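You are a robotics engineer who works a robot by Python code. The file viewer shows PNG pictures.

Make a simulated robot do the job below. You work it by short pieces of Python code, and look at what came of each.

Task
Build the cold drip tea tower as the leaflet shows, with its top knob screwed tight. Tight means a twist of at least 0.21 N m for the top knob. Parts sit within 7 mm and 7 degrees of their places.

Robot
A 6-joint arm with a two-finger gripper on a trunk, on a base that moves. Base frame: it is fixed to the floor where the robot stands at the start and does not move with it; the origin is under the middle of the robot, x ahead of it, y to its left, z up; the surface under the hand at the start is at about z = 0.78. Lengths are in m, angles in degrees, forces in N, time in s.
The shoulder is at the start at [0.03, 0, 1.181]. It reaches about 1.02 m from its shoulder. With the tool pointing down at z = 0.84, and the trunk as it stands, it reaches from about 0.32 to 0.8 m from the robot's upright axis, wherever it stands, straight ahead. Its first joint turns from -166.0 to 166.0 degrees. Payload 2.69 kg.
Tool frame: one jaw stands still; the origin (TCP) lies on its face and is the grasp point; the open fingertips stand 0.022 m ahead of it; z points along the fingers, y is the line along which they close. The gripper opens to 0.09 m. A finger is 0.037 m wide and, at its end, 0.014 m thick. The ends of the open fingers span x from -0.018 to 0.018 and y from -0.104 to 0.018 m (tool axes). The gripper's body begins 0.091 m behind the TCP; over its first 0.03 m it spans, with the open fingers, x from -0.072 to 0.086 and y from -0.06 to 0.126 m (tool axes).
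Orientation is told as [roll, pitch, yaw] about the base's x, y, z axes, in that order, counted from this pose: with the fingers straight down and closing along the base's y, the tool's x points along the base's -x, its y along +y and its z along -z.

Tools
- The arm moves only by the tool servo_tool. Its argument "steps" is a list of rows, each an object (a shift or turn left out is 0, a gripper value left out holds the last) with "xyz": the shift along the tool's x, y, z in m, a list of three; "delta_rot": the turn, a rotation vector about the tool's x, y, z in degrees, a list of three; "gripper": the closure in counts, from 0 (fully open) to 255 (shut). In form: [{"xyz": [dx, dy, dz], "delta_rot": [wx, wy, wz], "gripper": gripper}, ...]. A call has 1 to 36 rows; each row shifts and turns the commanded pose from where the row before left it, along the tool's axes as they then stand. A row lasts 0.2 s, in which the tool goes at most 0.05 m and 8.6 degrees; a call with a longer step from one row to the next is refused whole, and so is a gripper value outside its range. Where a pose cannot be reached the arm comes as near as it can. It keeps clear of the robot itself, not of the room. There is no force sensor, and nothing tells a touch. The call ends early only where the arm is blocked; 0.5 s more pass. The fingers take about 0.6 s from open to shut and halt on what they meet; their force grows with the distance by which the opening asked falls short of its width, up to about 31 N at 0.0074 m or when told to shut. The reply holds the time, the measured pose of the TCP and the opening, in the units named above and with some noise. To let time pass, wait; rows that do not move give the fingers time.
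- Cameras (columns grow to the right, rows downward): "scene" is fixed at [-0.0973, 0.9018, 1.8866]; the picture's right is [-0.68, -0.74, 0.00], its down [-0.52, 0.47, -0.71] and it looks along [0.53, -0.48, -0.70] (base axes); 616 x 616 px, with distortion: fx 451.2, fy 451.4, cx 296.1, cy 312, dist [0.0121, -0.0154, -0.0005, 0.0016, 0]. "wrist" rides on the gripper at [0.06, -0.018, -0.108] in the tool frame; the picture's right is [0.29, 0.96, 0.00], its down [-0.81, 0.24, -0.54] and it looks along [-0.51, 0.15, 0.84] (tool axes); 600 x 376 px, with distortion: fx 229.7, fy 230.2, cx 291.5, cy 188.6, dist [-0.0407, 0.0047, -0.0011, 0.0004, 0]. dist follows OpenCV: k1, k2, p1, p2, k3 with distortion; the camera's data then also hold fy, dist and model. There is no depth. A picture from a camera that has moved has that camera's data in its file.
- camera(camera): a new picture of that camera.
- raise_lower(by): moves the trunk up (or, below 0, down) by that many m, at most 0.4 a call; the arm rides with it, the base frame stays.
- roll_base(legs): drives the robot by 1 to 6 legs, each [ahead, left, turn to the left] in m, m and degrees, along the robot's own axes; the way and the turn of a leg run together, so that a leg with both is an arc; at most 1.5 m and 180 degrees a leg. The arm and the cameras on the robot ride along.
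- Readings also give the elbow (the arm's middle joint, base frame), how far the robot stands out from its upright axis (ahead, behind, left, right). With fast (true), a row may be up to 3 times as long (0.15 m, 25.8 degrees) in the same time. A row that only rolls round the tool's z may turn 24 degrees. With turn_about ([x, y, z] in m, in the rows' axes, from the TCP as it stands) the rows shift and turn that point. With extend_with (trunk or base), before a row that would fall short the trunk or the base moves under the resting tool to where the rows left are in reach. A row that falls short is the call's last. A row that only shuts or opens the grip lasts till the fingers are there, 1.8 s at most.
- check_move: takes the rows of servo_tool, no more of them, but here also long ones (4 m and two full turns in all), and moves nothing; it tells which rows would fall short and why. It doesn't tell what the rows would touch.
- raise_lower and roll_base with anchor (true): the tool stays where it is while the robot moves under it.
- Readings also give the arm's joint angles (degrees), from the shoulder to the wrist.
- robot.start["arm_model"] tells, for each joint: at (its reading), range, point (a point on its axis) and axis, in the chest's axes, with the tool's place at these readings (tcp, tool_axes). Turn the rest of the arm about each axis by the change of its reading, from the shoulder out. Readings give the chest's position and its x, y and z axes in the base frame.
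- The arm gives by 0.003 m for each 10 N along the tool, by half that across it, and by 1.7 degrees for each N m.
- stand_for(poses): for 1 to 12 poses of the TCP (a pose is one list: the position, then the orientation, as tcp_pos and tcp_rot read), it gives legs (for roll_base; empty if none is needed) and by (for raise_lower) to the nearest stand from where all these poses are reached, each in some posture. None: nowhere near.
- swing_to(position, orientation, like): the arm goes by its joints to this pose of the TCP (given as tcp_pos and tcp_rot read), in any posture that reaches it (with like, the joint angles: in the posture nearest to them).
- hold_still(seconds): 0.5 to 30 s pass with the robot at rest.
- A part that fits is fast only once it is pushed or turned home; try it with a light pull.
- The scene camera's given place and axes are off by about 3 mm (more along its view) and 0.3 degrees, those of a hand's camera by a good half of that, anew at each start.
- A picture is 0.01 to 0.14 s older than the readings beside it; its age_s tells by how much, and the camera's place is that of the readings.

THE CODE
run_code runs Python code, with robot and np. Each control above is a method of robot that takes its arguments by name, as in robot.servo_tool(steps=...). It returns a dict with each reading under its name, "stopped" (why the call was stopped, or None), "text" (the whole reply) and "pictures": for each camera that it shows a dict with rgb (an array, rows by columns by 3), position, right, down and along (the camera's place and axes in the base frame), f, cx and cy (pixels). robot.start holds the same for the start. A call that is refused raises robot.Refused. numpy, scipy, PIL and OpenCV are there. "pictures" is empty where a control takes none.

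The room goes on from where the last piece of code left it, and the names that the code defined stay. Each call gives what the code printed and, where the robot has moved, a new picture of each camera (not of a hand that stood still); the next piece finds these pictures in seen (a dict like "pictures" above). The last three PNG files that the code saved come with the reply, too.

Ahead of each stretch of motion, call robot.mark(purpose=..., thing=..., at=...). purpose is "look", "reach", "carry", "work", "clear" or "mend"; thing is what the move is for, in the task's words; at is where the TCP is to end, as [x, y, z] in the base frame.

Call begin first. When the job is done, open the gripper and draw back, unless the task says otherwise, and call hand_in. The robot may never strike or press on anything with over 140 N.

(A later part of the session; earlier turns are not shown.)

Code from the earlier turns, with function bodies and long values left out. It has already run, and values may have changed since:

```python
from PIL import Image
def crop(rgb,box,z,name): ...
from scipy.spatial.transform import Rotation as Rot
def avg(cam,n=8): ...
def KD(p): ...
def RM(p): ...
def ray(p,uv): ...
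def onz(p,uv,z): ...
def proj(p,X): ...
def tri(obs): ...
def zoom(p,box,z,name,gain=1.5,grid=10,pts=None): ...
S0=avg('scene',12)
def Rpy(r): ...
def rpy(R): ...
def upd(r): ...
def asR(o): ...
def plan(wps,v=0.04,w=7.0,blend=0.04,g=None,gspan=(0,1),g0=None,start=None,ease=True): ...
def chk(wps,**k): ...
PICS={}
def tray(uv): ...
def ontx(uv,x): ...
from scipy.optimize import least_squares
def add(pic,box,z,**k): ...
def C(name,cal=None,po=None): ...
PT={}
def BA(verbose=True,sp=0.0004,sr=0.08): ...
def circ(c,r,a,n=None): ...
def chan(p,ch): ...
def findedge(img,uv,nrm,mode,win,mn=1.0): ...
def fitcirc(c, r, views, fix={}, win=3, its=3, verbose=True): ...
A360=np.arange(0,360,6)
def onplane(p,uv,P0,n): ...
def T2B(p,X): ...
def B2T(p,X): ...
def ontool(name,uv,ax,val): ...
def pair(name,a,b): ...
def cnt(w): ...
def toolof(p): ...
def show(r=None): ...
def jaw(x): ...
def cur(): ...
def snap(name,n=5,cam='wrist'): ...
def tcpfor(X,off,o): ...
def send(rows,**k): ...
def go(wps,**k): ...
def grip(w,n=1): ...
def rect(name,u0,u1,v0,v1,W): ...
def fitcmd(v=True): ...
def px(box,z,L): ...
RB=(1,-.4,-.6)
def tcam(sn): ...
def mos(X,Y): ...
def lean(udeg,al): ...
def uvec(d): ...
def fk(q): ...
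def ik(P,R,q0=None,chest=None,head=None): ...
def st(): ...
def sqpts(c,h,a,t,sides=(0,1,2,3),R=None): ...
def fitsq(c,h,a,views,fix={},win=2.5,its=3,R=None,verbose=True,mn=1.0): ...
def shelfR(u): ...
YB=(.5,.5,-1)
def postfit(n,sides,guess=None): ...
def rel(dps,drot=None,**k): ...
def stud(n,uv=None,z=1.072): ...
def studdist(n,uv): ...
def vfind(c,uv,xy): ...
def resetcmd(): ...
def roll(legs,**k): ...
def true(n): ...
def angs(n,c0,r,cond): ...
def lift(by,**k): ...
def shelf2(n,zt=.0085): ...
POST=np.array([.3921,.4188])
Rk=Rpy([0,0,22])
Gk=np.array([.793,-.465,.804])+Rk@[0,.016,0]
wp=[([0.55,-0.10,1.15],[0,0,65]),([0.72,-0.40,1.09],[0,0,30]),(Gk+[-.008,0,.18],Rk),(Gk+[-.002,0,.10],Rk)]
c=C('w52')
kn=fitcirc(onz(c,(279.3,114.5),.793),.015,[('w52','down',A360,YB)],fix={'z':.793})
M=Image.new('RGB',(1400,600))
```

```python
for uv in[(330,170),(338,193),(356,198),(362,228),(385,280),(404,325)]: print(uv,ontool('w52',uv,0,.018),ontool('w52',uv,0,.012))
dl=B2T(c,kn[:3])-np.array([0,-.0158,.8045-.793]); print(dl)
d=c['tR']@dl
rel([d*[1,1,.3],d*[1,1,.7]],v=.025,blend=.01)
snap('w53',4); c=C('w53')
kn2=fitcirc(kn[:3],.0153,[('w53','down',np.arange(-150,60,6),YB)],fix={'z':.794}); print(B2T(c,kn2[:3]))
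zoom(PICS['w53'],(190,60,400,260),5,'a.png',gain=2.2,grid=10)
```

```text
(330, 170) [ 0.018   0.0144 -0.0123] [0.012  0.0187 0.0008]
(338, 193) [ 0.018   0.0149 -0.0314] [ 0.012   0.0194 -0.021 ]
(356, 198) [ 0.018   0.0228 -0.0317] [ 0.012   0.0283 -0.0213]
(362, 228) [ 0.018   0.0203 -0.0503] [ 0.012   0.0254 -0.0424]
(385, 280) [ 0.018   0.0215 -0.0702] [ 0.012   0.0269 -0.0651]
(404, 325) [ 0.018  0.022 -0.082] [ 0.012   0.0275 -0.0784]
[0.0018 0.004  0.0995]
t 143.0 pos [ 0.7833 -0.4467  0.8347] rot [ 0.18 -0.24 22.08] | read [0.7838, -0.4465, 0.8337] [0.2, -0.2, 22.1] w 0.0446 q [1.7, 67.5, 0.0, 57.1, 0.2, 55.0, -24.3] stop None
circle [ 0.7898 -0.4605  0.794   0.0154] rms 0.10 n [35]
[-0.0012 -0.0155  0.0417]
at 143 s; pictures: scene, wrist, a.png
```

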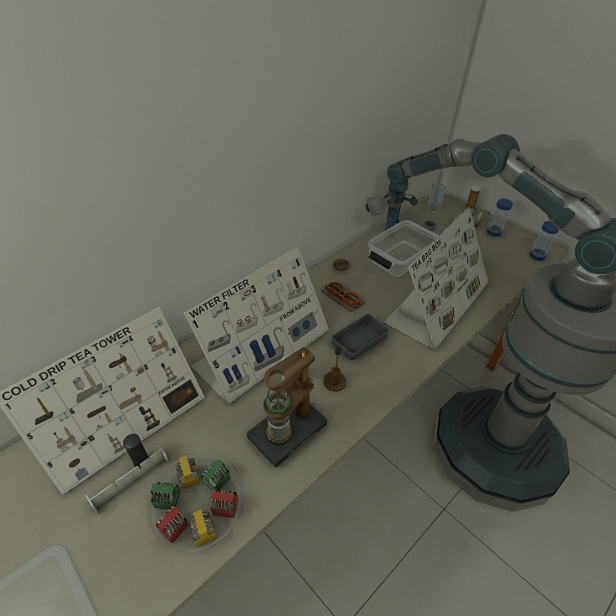

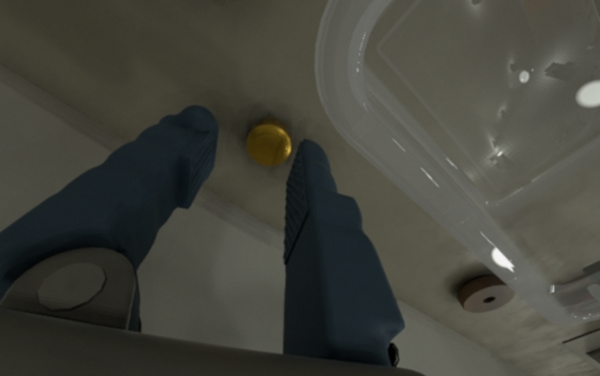

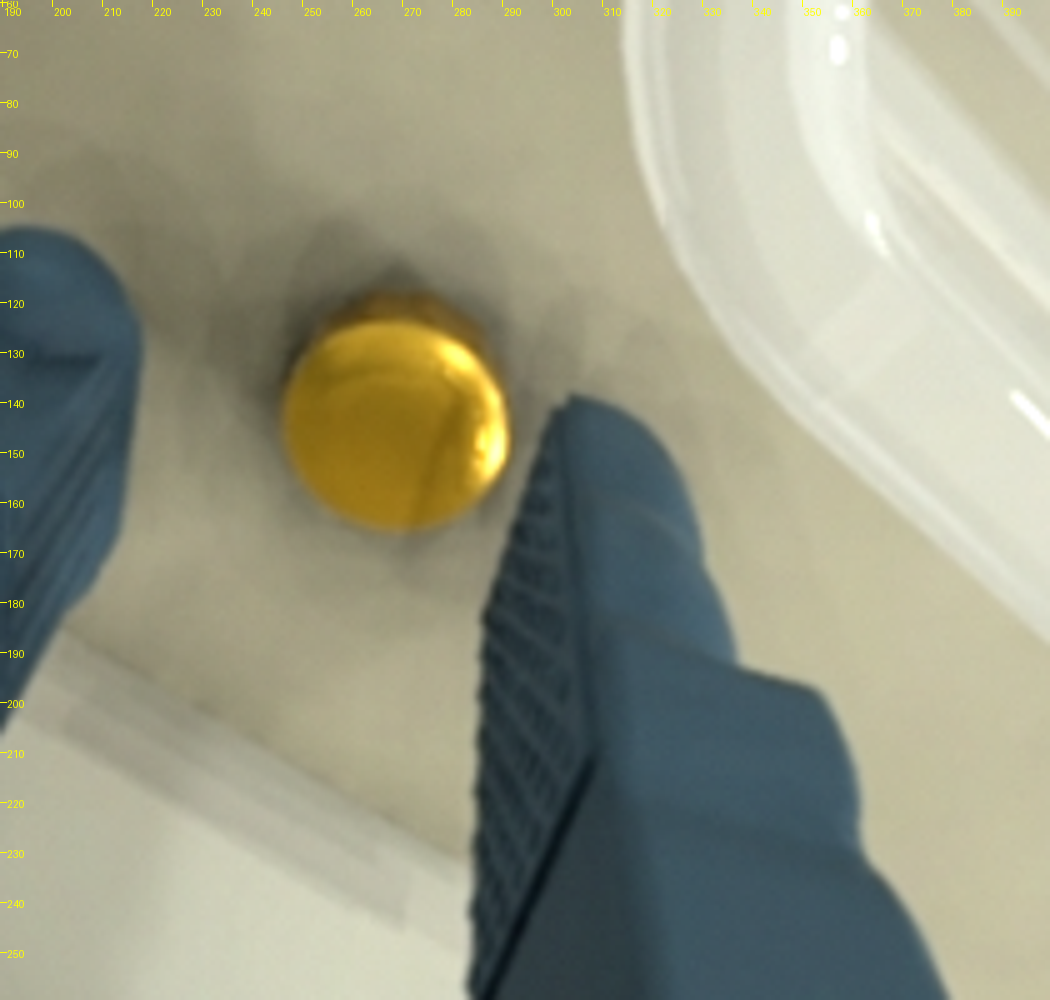

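```python
z=cur()[0][2]; d=c['tR']@np.array([-.0007,0,0]); rel([d+[0,0,.8043-z]],v=.012)
snap('w54',3); grip(0); snap('w55',3)
robot.mark(purpose='carry',thing='top knob',at=[0.38,0.42,1.09])
p,R=cur(); go([(p+[0,0,.10],R)],v=.03)
snap('w56',8)
M=Image.new('RGB',(1500,600))
for i,n in enumerate(['w54','w55','w56']): M.paste(zoom(PICS[n],(215,115,315,215),5,'t.png',gain=2.8,grid=10),(500*i,0))
M.save('a.png')
zoom(PICS['w56'],(220,120,310,210),11,'b.png',gain=2.8,grid=10)
```

```text
t 144.4 pos [ 0.7848 -0.4476  0.8044] rot [ 0.14 -0.22 22.01] | read [0.7849, -0.4472, 0.8036] [0.2, -0.2, 22.0] w 0.0446 q [1.8, 70.7, 0.0, 55.5, 0.2, 53.5, -24.3] stop None
t 145.2 pos [ 0.7841 -0.4468  0.8041] rot [ 0.18 -0.05 22.11] | read [0.7849, -0.4463, 0.8038] [0.1, 0.0, 22.1] w 0.0287 q [1.7, 70.9, 0.0, 55.1, 0.3, 53.8, -24.3] stop None
t 146.7 pos [ 0.7837 -0.446   0.9034] rot [ 0.24  0.03 22.  ] | read [0.7849, -0.446, 0.9037] [0.2, 0.1, 21.9] w 0.0287 q [1.7, 61.7, 0.0, 57.9, 0.2, 60.3, -24.3] stop None
at 147 s; pictures: scene, wrist, t.png, a.png, b.png
```

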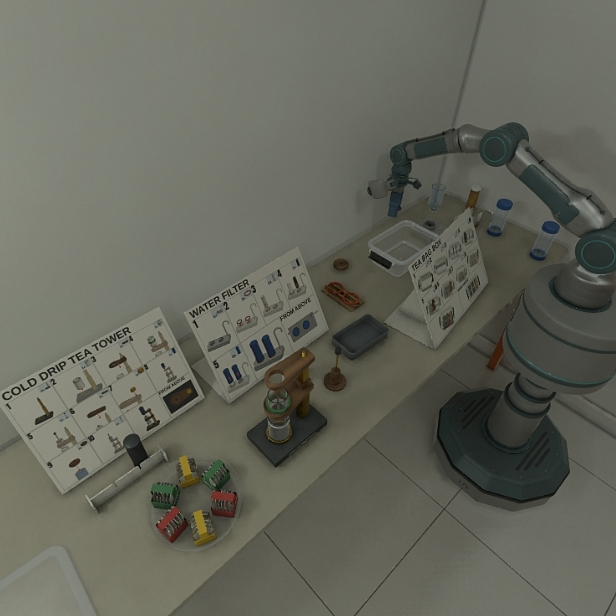

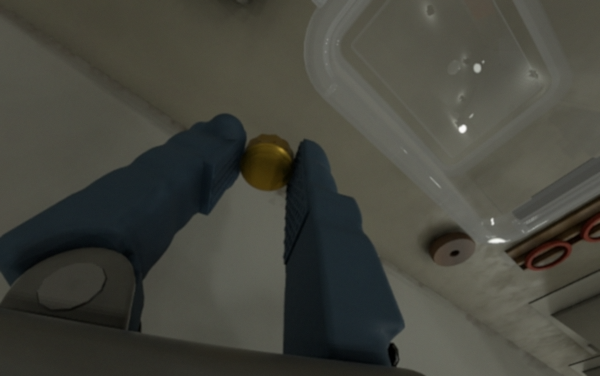

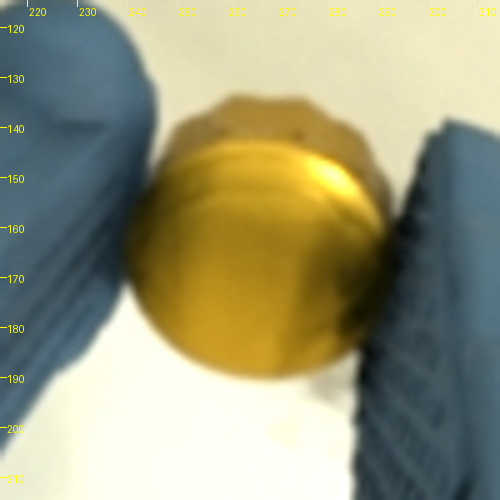

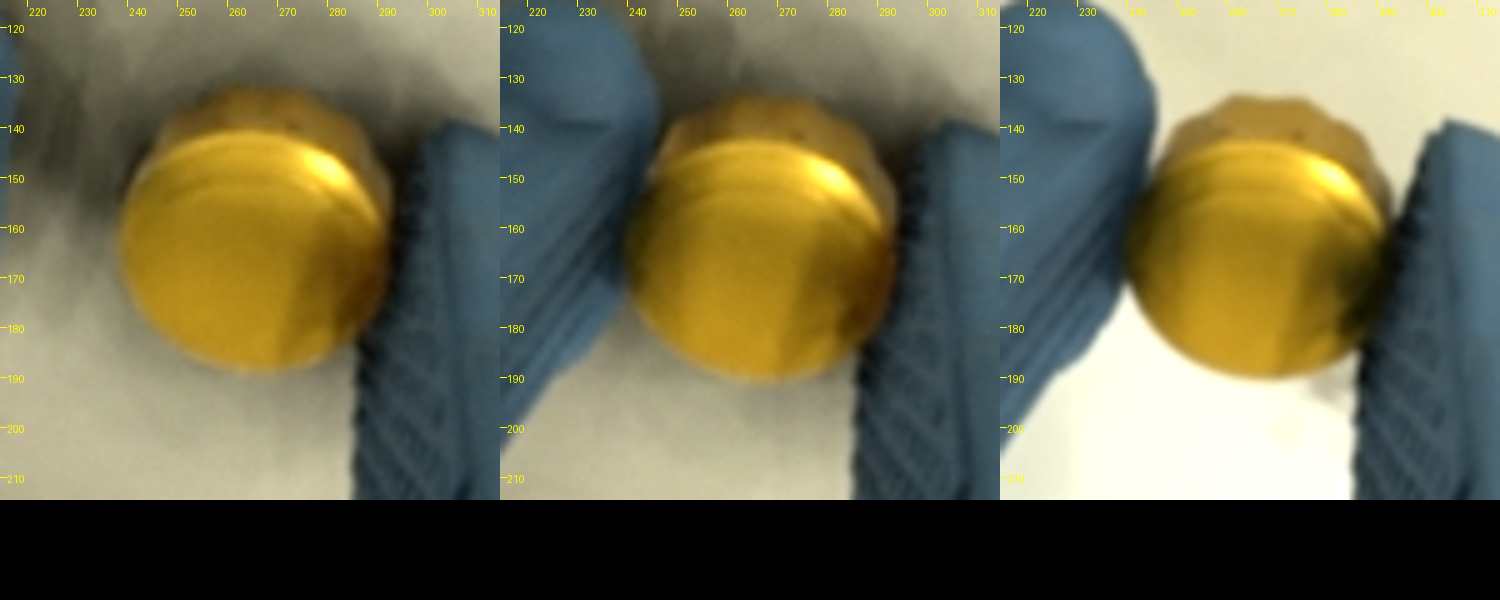

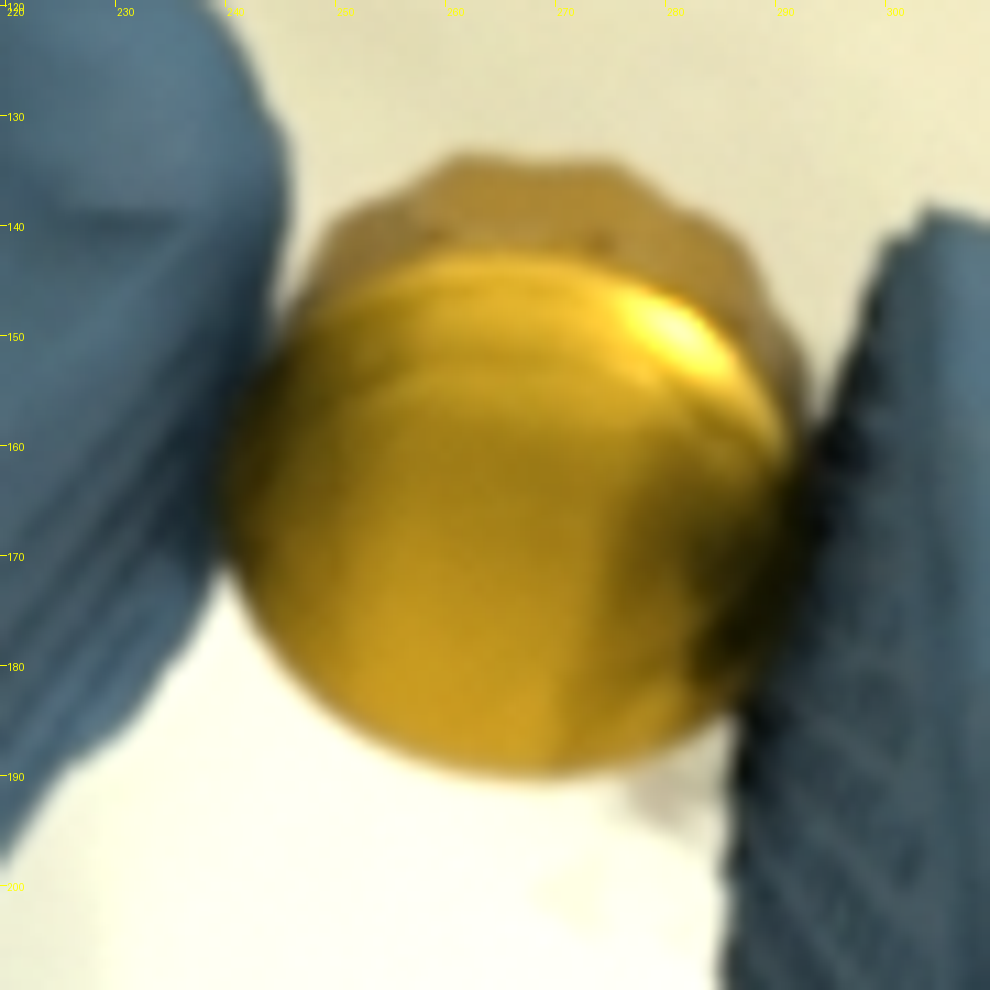

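```python
def flutes(n,L,box=(220,120),z=11,zt=.023):
    P=np.array([ontool(n,uv,2,zt) for uv in px(box,z,L)])[:,:2]
    S=least_squares(lambda x:np.linalg.norm(P-x,axis=1)-.015,[0,-.014]); return S.x,np.degrees(np.arctan2(*(P-S.x).T[::-1])).round(1),S.fun
print(flutes('w56',[(335,218),(463,153),(615,160),(745,245),(808,370)]))
c=C('w56')
for zt in(.007,.009,.011): x=fitcirc(T2B(c,[0,-.0135,zt]),.015,[('w56','down',np.arange(-30,75,5),YB)],fix={'z':c['tp'][2]-zt,'r':.0148},verbose=False); print(zt,B2T(c,x[:3]))
KO=np.array([0,-.0135,.0235]); YAW0=208
hov=tcpfor(np.r_[POST,1.12],KO,[0,0,YAW0]); DY=.42
wp=[([0.765,-0.44,1.04],[0,0,50]),([0.60,-0.25,1.145],[0,0,120]),(hov-[0,DY,0],[0,0,YAW0])]
rows,poses=plan(wp,v=.04,w=8.2); print(len(rows),ik(*poses[-1],[-50,30,0,90,0,60,-160])[:2]); chk(wp,v=.04,w=8.2)
```

```text
(array([-0.   , -0.014]), array([-60.8, -29.8,   1.9,  34.7,  66. ]), array([ 0.0002, -0.0001, -0.0001, -0.0001,  0.0002]))
0.007 [ 0.0001 -0.0139  0.0069]
0.009 [-0.0013 -0.0138  0.0089]
0.011 [-0.0027 -0.0138  0.0109]
25 (array([ -50.8,   19.3,    0. ,   96. ,   -0.1,   64.5, -157.5]), np.True_)
25 every row is in reach
at 147 s; pictures: scene, wrist
```

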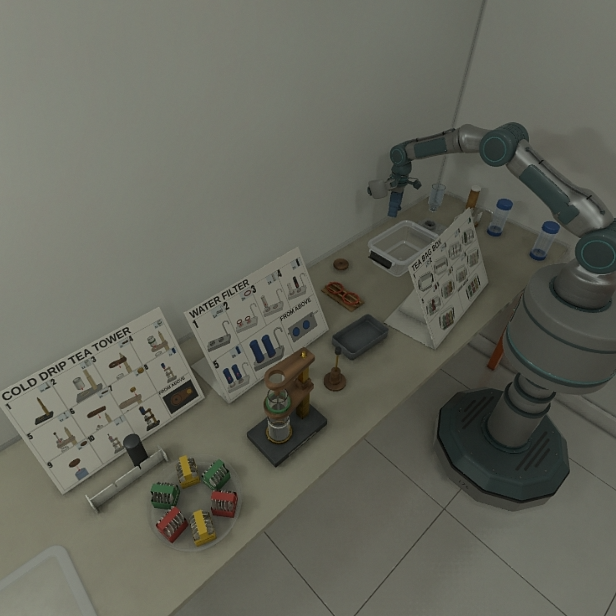

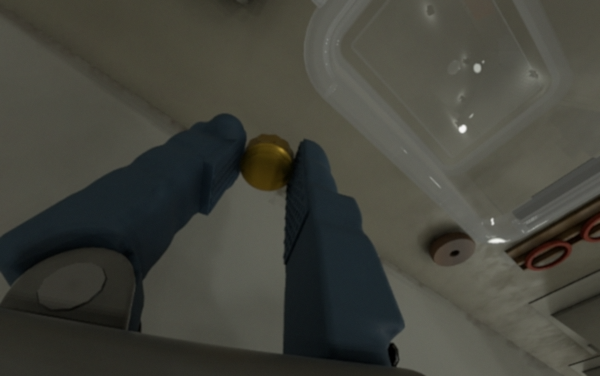

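```python
KO=np.array([0,-.014,.0235])
go(wp,v=.04,w=8.2,start=st())
hd=np.radians(-0.4); roll([[DY*np.sin(hd),DY*np.cos(hd),0]])
snap('w57',6); snap('s57',4,'scene'); c=C('w57')
zoom(PICS['w57'],(200,40,360,210),6,'a.png',gain=1.9,grid=10,pts=proj(c,circ(np.r_[POST,1.071],.003,np.arange(0,360,30))))
```

```text
t 152.9 pos [ 0.3991 -0.0131  1.1431] rot [   0.19   -0.01 -152.1 ] | read [0.4001, -0.013, 1.1423] [0.2, 0.0, -152.1] w 0.0287 q [-50.6, 19.4, 0.0, 96.0, -0.2, 64.5, -157.6] stop None
t 155.8 pos [0.3984 0.4042 1.1423] rot [   0.22   -0.09 -152.03] | read [0.3981, 0.4045, 1.141] [0.2, -0.1, -152.1] w 0.0287 q [-50.7, 19.5, 0.0, 95.9, -0.2, 64.6, -157.5] stop None
base [0.0274, -0.001, -0.4] [0.032, -0.0008, 1.1375] [1.0, -0.007, -0.002]
at 156 s; pictures: scene, wrist, a.png
```

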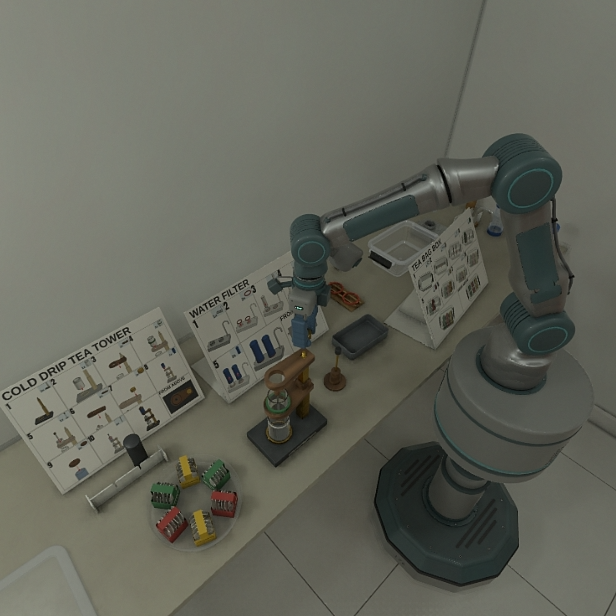

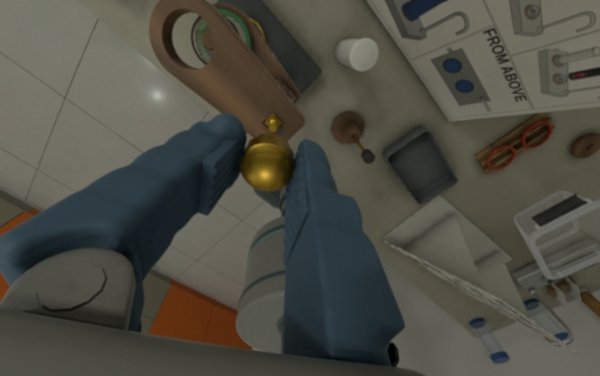

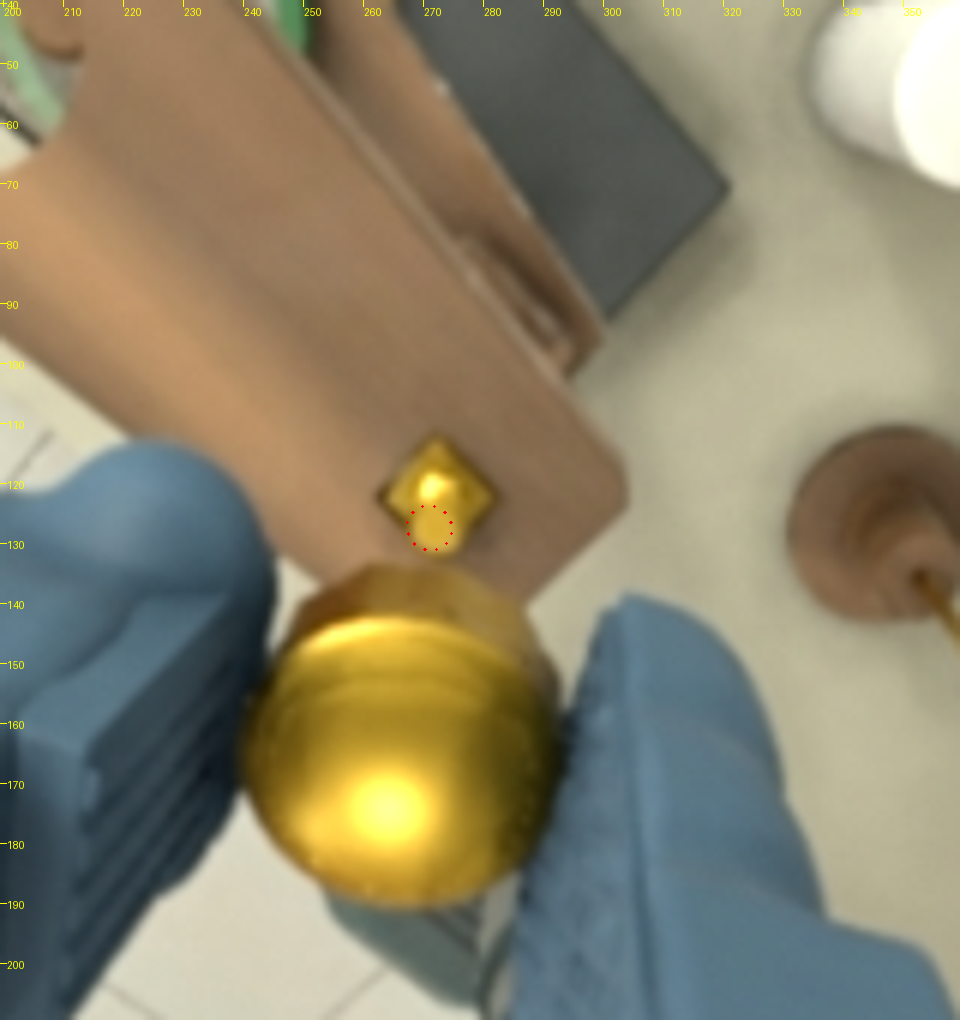

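```python
sd=onz(c,px((200,40),6,(433,530)),1.071); sqc=onz(c,px((200,40),6,(438,497)),1.0565); print(sd,sqc,T2B(c,KO))
def edgeoff(n,P0,P1,nrm,ch,mode='any',win=4,N=12):
    c=C(n); P=np.linspace(P0,P1,N); uv=proj(c,P); tg=proj(c,P+(np.array(P1)-P0)*.01)-uv; m=np.c_[tg[:,1],-tg[:,0]]; m/=np.linalg.norm(m,axis=1)[:,None]; m*=np.sign(np.sum(m*(proj(c,P+np.array(nrm)*.001)-uv),1))[:,None]
    e,ok=findedge(chan(c,ch),uv,m,mode,win); X=np.array([onz(c,a,p[2]) for a,p in zip(e,P)]); o=((X-P)@np.array(nrm))[ok]; return np.median(o),o.std(),int(ok.sum())
SX,SY=.3921,.4186
def sidept(sg,y): return np.array([SX+sg*(.0203+.098*y),SY+y,1.0565-.04*y])
def shelfreg(n,ys=((0.0,.05),(.03,.07))):
    a=edgeoff(n,sidept(1,ys[0][0]),sidept(1,ys[0][1]),[1,0,0],RB,'down'); b=edgeoff(n,sidept(-1,ys[1][0]),sidept(-1,ys[1][1]),[-1,0,0],RB,'down'); print(n,'+x side',a,'-x side',b)
shelfreg('w57')
print('end',edgeoff('w57',[SX+.002,SY-.017,1.057],[SX+.014,SY-.017,1.057],[0,-1,0],RB,'down'))
h57=fitcirc([.3925,.5038,1.053],.0188,[('w57','up',np.arange(180,360,6),RB)],fix={'r':.0188,'z':1.053})
ST57=(sd[:2]+sqc[:2])/2
d=np.r_[ST57,1.0755]-T2B(c,KO); print(d)
p,R=cur(); go([(p+d*[1,1,.5],[0,0,YAW0]),(p+d,[0,0,YAW0])],v=.012,blend=.005)
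snap('w58',6); c=C('w58'); print(T2B(c,KO))
zoom(PICS['w58'],(120,0,380,220),5,'a.png',gain=1.9,grid=10,pts=proj(c,np.r_[[sidept(s_,y) for s_ in(1,-1) for y in np.arange(-.017,.08,.005)],circ(h57[:3],.0188,A360)]))
```

```text
[0.3922 0.4183 1.071 ] [0.392  0.4186 1.0565] [0.3921 0.4161 1.12  ]
w57 +x side (np.float64(0.0010432178870130593), np.float64(0.00030895245142327857), 11) -x side (np.float64(-9.461946505323615e-05), np.float64(0.0009689593635503476), 12)
end (np.float64(0.0030044253047452896), np.float64(0.00016002376560574037), 12)
circle [0.3927 0.5037 1.053  0.0188] rms 0.24 n [24]
[ 0.      0.0024 -0.0445]
t 157.2 pos [0.4004 0.4052 1.0967] rot [   0.2    -0.13 -152.08] | read [0.4004, 0.4053, 1.0968] [0.2, -0.1, -152.1] w 0.0287 q [-50.8, 22.1, 0.0, 99.3, -0.2, 58.6, -157.4] stop None
[0.3937 0.4174 1.0731]
at 157 s; pictures: scene, wrist, a.png
```

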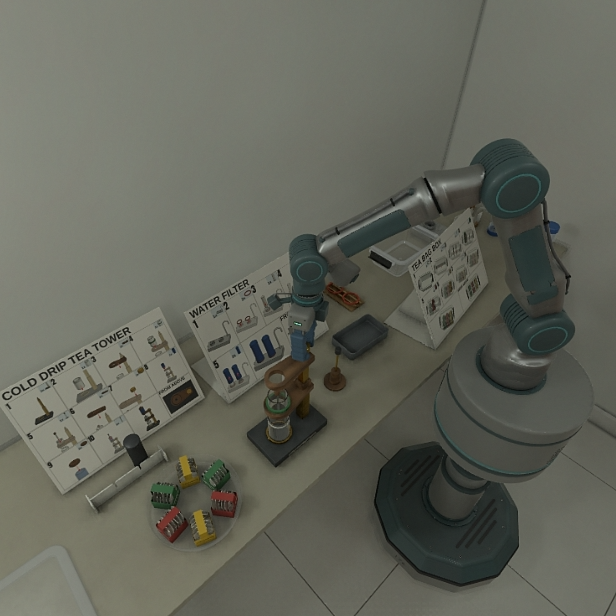

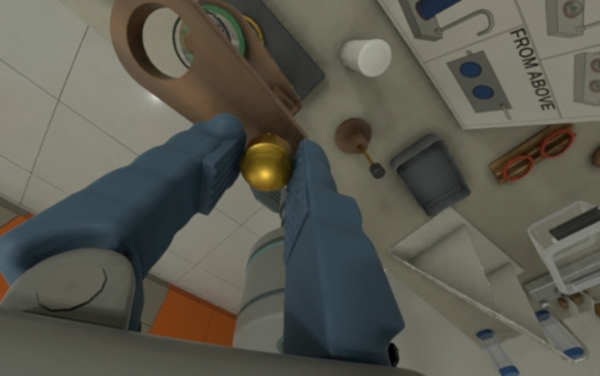

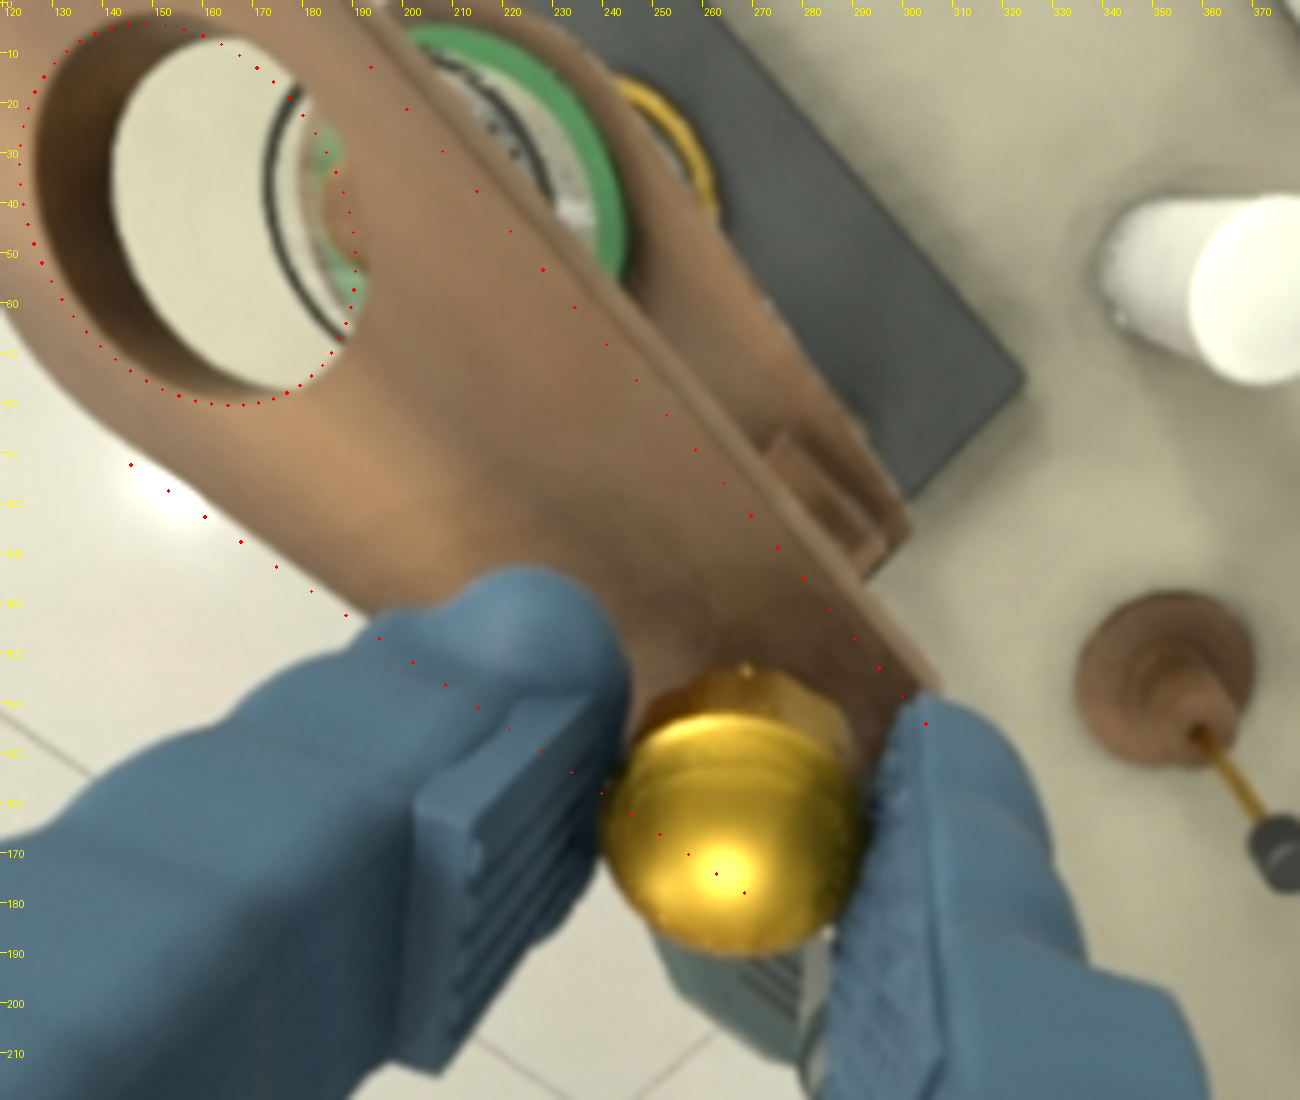

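```python
h58=fitcirc(h57[:3],.0188,[('w58','up',np.arange(0,360,6),RB)],fix={'r':.0188,'z':1.053},win=4)
h58b=fitcirc(h57[:3],.0188,[('w58','up',np.arange(0,360,6),RB)],fix={'r':.0188},win=4)
print('hole shift',(h58[:2]-h57[:2])*1e3)
k57=onz(C('w57'),px((200,40),6,(437,443)),1.0565); k58=onz(c,px((120,0),5,(746,670)),1.0565); print('corner shift',(k58-k57)*1e3)
shelfreg('w57',((-.01,.02),(.035,.07)));shelfreg('w58',((-.01,.02),(.045,.07)))
print('knob',T2B(c,KO),'stud',ST57, 'cmd-meas',fitcmd(2)[0]-cur()[0])
```

```text
circle [0.3946 0.5029 1.053  0.0188] rms 0.27 n [54]
circle [0.3944 0.5031 1.0525 0.0188] rms 0.25 n [54]
hole shift [ 1.8056 -0.841 ]
corner shift [1.4924 0.2416 0.    ]
w57 +x side (np.float64(0.0013101047409354583), np.float64(0.00021499870849064716), 8) -x side (np.float64(-7.915334338831626e-06), np.float64(0.000242885454378068), 12)
numpy/_core/fromnumeric.py:3860: RuntimeWarning: Mean of empty slice.
  return _methods._mean(a, axis=axis, dtype=dtype,
numpy/_core/_methods.py:144: RuntimeWarning: invalid value encountered in scalar divide
  ret = ret.dtype.type(ret / rcount)
numpy/_core/_methods.py:222: RuntimeWarning: Degrees of freedom <= 0 for slice
  ret = _var(a, axis=axis, dtype=dtype, out=out, ddof=ddof,
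numpy/_core/_methods.py:180: RuntimeWarning: invalid value encountered in divide
  arrmean = um.true_divide(arrmean, div, out=arrmean,
numpy/_core/_methods.py:214: RuntimeWarning: invalid value encountered in scalar divide
  ret = ret.dtype.type(ret / rcount)
w58 +x side (np.float64(nan), np.float64(nan), 0) -x side (np.float64(-0.0018860272700969571), np.float64(0.00017413393774177042), 11)
[-1.   0.6  0.5] [ 0.13 -0.    0.04]
[ 1.  -0.6 -0.5] [-0.1   0.03 -0.04]
knob [0.3937 0.4174 1.0731] stud [0.3921 0.4184] cmd-meas [-0.001   0.0006  0.0005]
at 157 s; pictures: none, as the robot has not moved
```

```python
show()
```

```text
t 157.2 pos [0.4004 0.4052 1.0967] rot [   0.2    -0.13 -152.08] | read [0.4004, 0.4053, 1.0968] [0.2, -0.1, -152.1] w 0.0287 q [-50.8, 22.1, 0.0, 99.3, -0.2, 58.6, -157.4] stop None
at 157 s; pictures: none, as the robot has not moved
```

```python
p=snap('w59'); zoom(p,(0,0,600,376),2,'a.png',gain=1.3,grid=50)
s=snap('s59',cam='scene'); print(proj(C('s59'),[0.392,0.4186,1.07])); u,v=proj(C('s59'),[0.392,0.4186,1.0]).ravel().astype(int); zoom(s,(u-90,v-110,u+90,v+90),5,'b.png')
print(fitcmd(3)[0])
```

```text
[303.2581 351.9781]
[-1.   0.6  0.5] [ 0.13 -0.    0.04]
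[ 1.  -0.6 -0.5] [-0.1   0.03 -0.04]
[0.3994 0.4058 1.0972]
at 157 s; pictures: a.png, b.png
```

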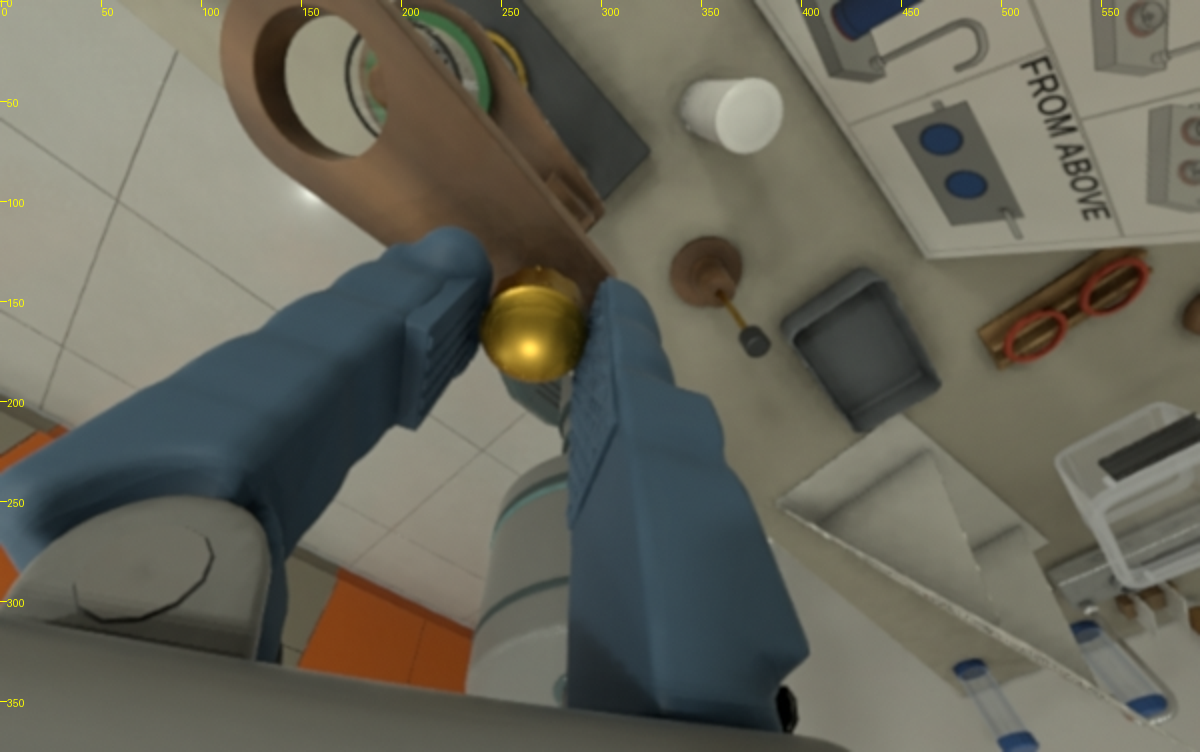

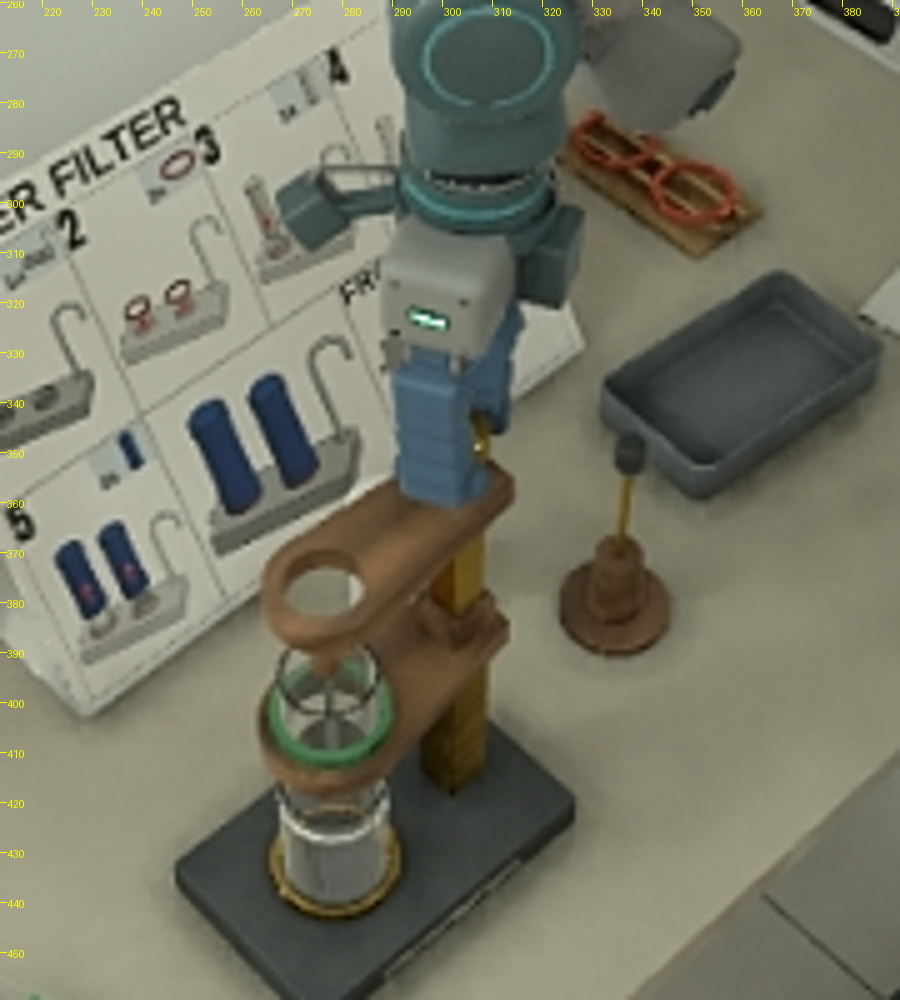

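```python
robot.mark(purpose='carry',thing='top knob',at=[0.4005,0.4055,1.088])
r=rel([[0.0004,0.0002,-0.007]],v=0.003)
print(fitcmd(4)[0])
p=snap('w60'); 
a=zoom(PICS['w59'],(200,90,340,210),5,'a.png',gain=1.5); b=zoom(p,(200,90,340,210),5,'b.png',gain=1.5)
im=Image.new('RGB',(1400,600)); im.paste(a,(0,0)); im.paste(b,(700,0)); im.save('a.png')
```

```text
t 158.5 pos [0.3989 0.4056 1.0904] rot [   0.21   -0.03 -152.09] | read [0.3993, 0.4063, 1.0904] [0.2, 0.0, -152.1] w 0.0287 q [-50.8, 22.6, 0.0, 99.8, -0.2, 57.6, -157.4] stop None
[-0.5  0.8  0.5] [0.16 0.02 0.06]
[ 1.4 -0.4 -0.6] [-0.07  0.05 -0.02]
[-0.5 -0.2  0.1] [-0.04 -0.05 -0.03]
[0.3994 0.4059 1.0903]
at 159 s; pictures: scene, wrist, b.png, a.png
```

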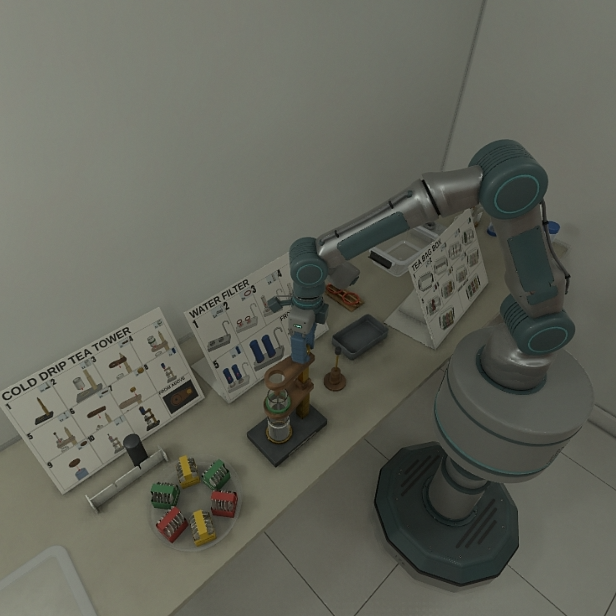

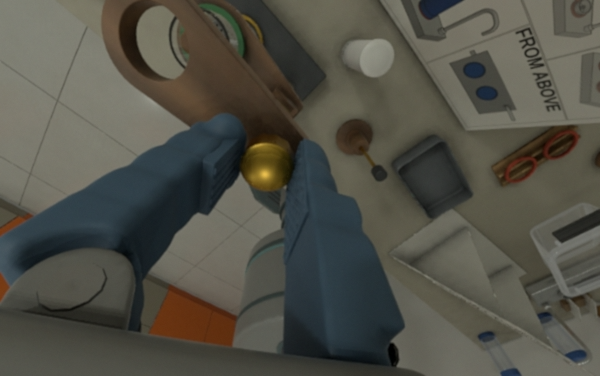

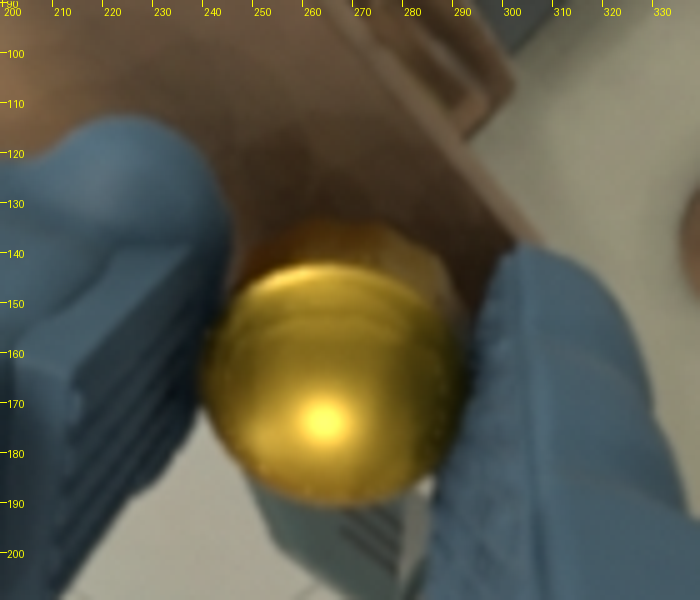

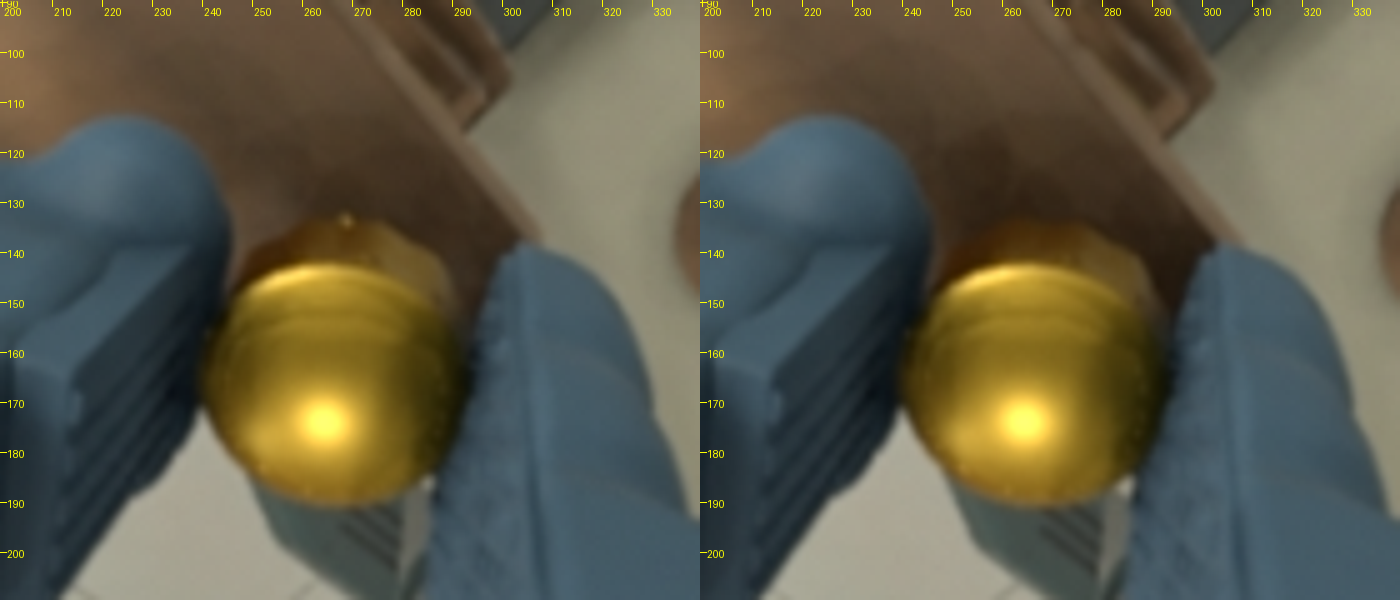

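```python
r=rel([[0.0,0.0,-0.006]],v=0.003)
print(fitcmd(4)[0])
p=snap('w61'); 
a=zoom(PICS['w60'],(200,90,340,210),5,'a.png',gain=1.5); b=zoom(p,(200,90,340,210),5,'a.png',gain=1.5)
im=Image.new('RGB',(1400,600)); im.paste(a,(0,0)); im.paste(b,(700,0)); im.save('a.png')
```

```text
t 159.5 pos [0.3987 0.405  1.086 ] rot [   0.21   -0.18 -152.01] | read [0.3984, 0.4053, 1.0859] [0.2, -0.1, -152.0] w 0.0287 q [-50.8, 23.0, 0.0, 100.0, -0.2, 57.1, -157.4] stop None
[-0.3  1.   0.1] [ 0.19 -0.    0.05]
[ 1.6 -0.2 -0.9] [-0.04  0.02 -0.04]
[-0.2  0.  -0.2] [-0.01 -0.07 -0.05]
[-0.5 -0.6  1.3] [-0.08  0.06  0.04]
[0.3991 0.4056 1.0847]
at 159 s; pictures: scene, wrist, a.png
```

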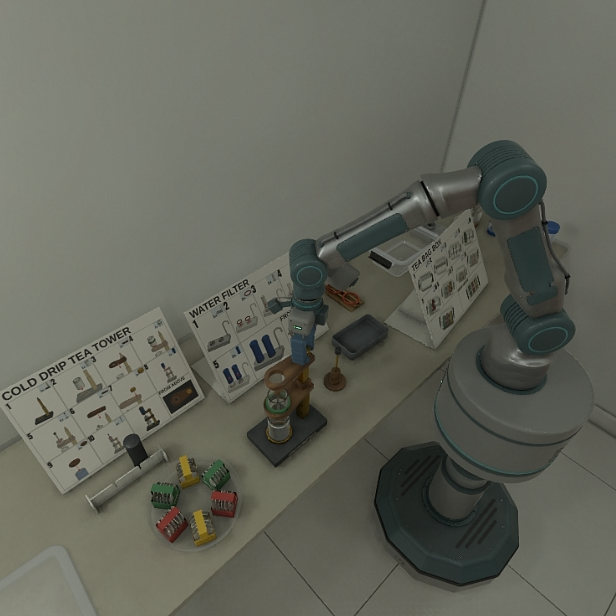

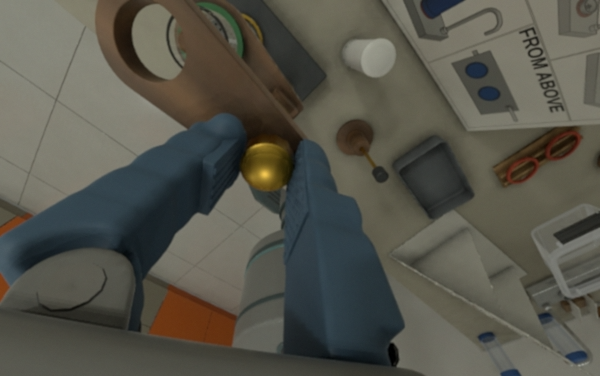

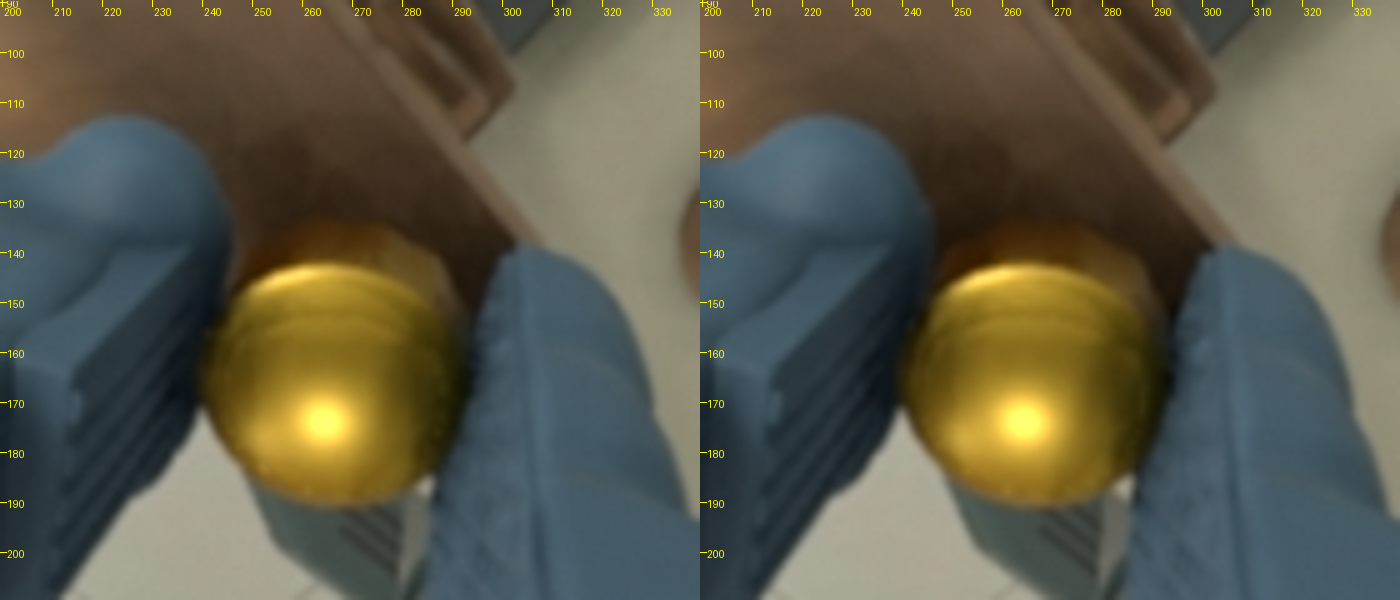

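```python
def screwrows(angs_,dz_per_deg,ax=np.array([0,-0.0143,0])):
    rows=[]
    for a in angs_:
        Rz=Rot.from_euler('z',a,degrees=True).as_matrix()
        d=ax-Rz@ax+np.array([0,0,dz_per_deg*a])
        rows.append({'xyz':[float(x) for x in d],'delta_rot':[0,0,float(a)]})
    return rows
robot.mark(purpose='work',thing='top knob',at=[0.392,0.432,1.084])
A=[6,12]+[16]*8+[12,6]
print(sum(A))
try:
    r=send(screwrows(A,0.003/360))
except robot.Refused as e:
    print('refused',e)
show()
print(fitcmd(4)[0])
p=snap('w62'); print(T2B('w62',KO) if True else 0)
a=zoom(PICS['w61'],(200,90,340,210),5,'a.png',gain=1.5); b=zoom(p,(200,90,340,210),5,'a.png',gain=1.5)
im=Image.new('RGB',(1400,600)); im.paste(a,(0,0)); im.paste(b,(700,0)); im.save('a.png')
```

```text
164
refused row 2 steps farther than a row can; nothing moved
t 159.5 pos [0.3987 0.405  1.086 ] rot [   0.21   -0.18 -152.01] | read [0.3984, 0.4053, 1.0859] [0.2, -0.1, -152.0] w 0.0287 q [-50.8, 23.0, 0.0, 100.0, -0.2, 57.1, -157.4] stop None
[-0.3  1.   0.1] [ 0.19 -0.    0.05]
[ 1.6 -0.2 -0.9] [-0.04  0.02 -0.04]
[-0.2  0.  -0.2] [-0.01 -0.07 -0.05]
[-0.5 -0.6  1.3] [-0.08  0.06  0.04]
[0.3991 0.4056 1.0847]
Traceback (most recent call last):
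  File "code92", line 17, in <module>
    p=snap('w62'); print(T2B('w62',KO) if True else 0)
                         ~~~^^^^^^^^^^
  File "code11", line 7, in T2B
    def T2B(p,X): return p['tp']+np.array(X)@p['tR'].T
                         ~^^^^^^
TypeError: string indices must be integers, not 'str'
at 159 s; pictures: scene, wrist
```

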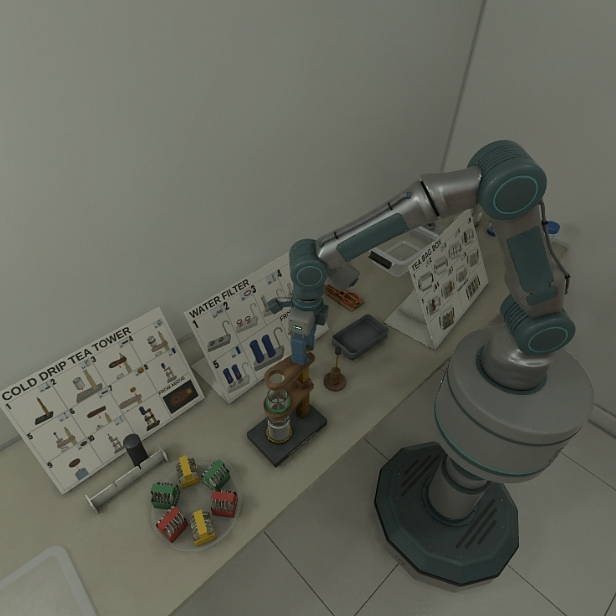

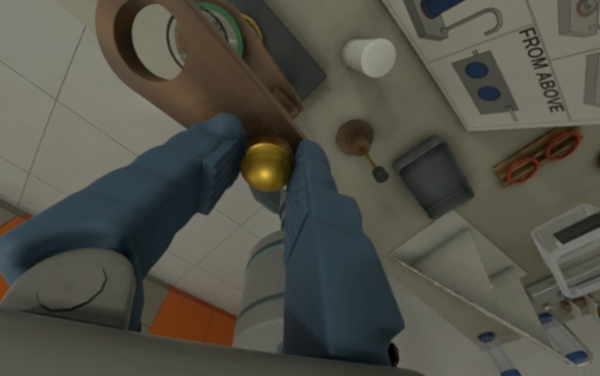

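```python
A=[4.4]+[8.4]*18+[4.4]
print(sum(A))
r=send(screwrows(A,0.003/360))
show()
print(fitcmd(4)[0])
p=snap('w62'); print(T2B(PICS['w61'],KO),T2B(p,KO))
def pair(n1,n2,box=(200,90,340,210),z=5,gain=1.5,f='a.png'):
    a=zoom(PICS[n1],box,z,f,gain=gain); b=zoom(PICS[n2],box,z,f,gain=gain)
    im=Image.new('RGB',(a.width*2,a.height)); im.paste(a,(0,0)); im.paste(b,(a.width,0)); im.save(f)
pair('w61','w62')
```

```text
160.0
t 163.8 pos [0.3821 0.4283 1.0852] rot [ 0.   -0.08 47.54] | read [0.382, 0.428, 1.0848] [0.1, -0.1, 47.5] w 0.0287 q [-53.6, 23.9, 0.0, 98.6, 0.0, 57.3, 5.6] stop None
[ 1.5 -0.3 -1.3] [-0.1   0.03  0.02]
[-0.3 -0.1 -0.6] [-0.06 -0.07  0.01]
[-0.5 -0.7  0.9] [-0.13  0.07  0.1 ]
[0.2 0.3 1.5] [ 0.2  -0.05 -0.35]
[0.3819 0.428  1.0836]
[0.3923 0.417  1.0625] [0.3927 0.4191 1.0621]
at 164 s; pictures: scene, wrist, a.png
```

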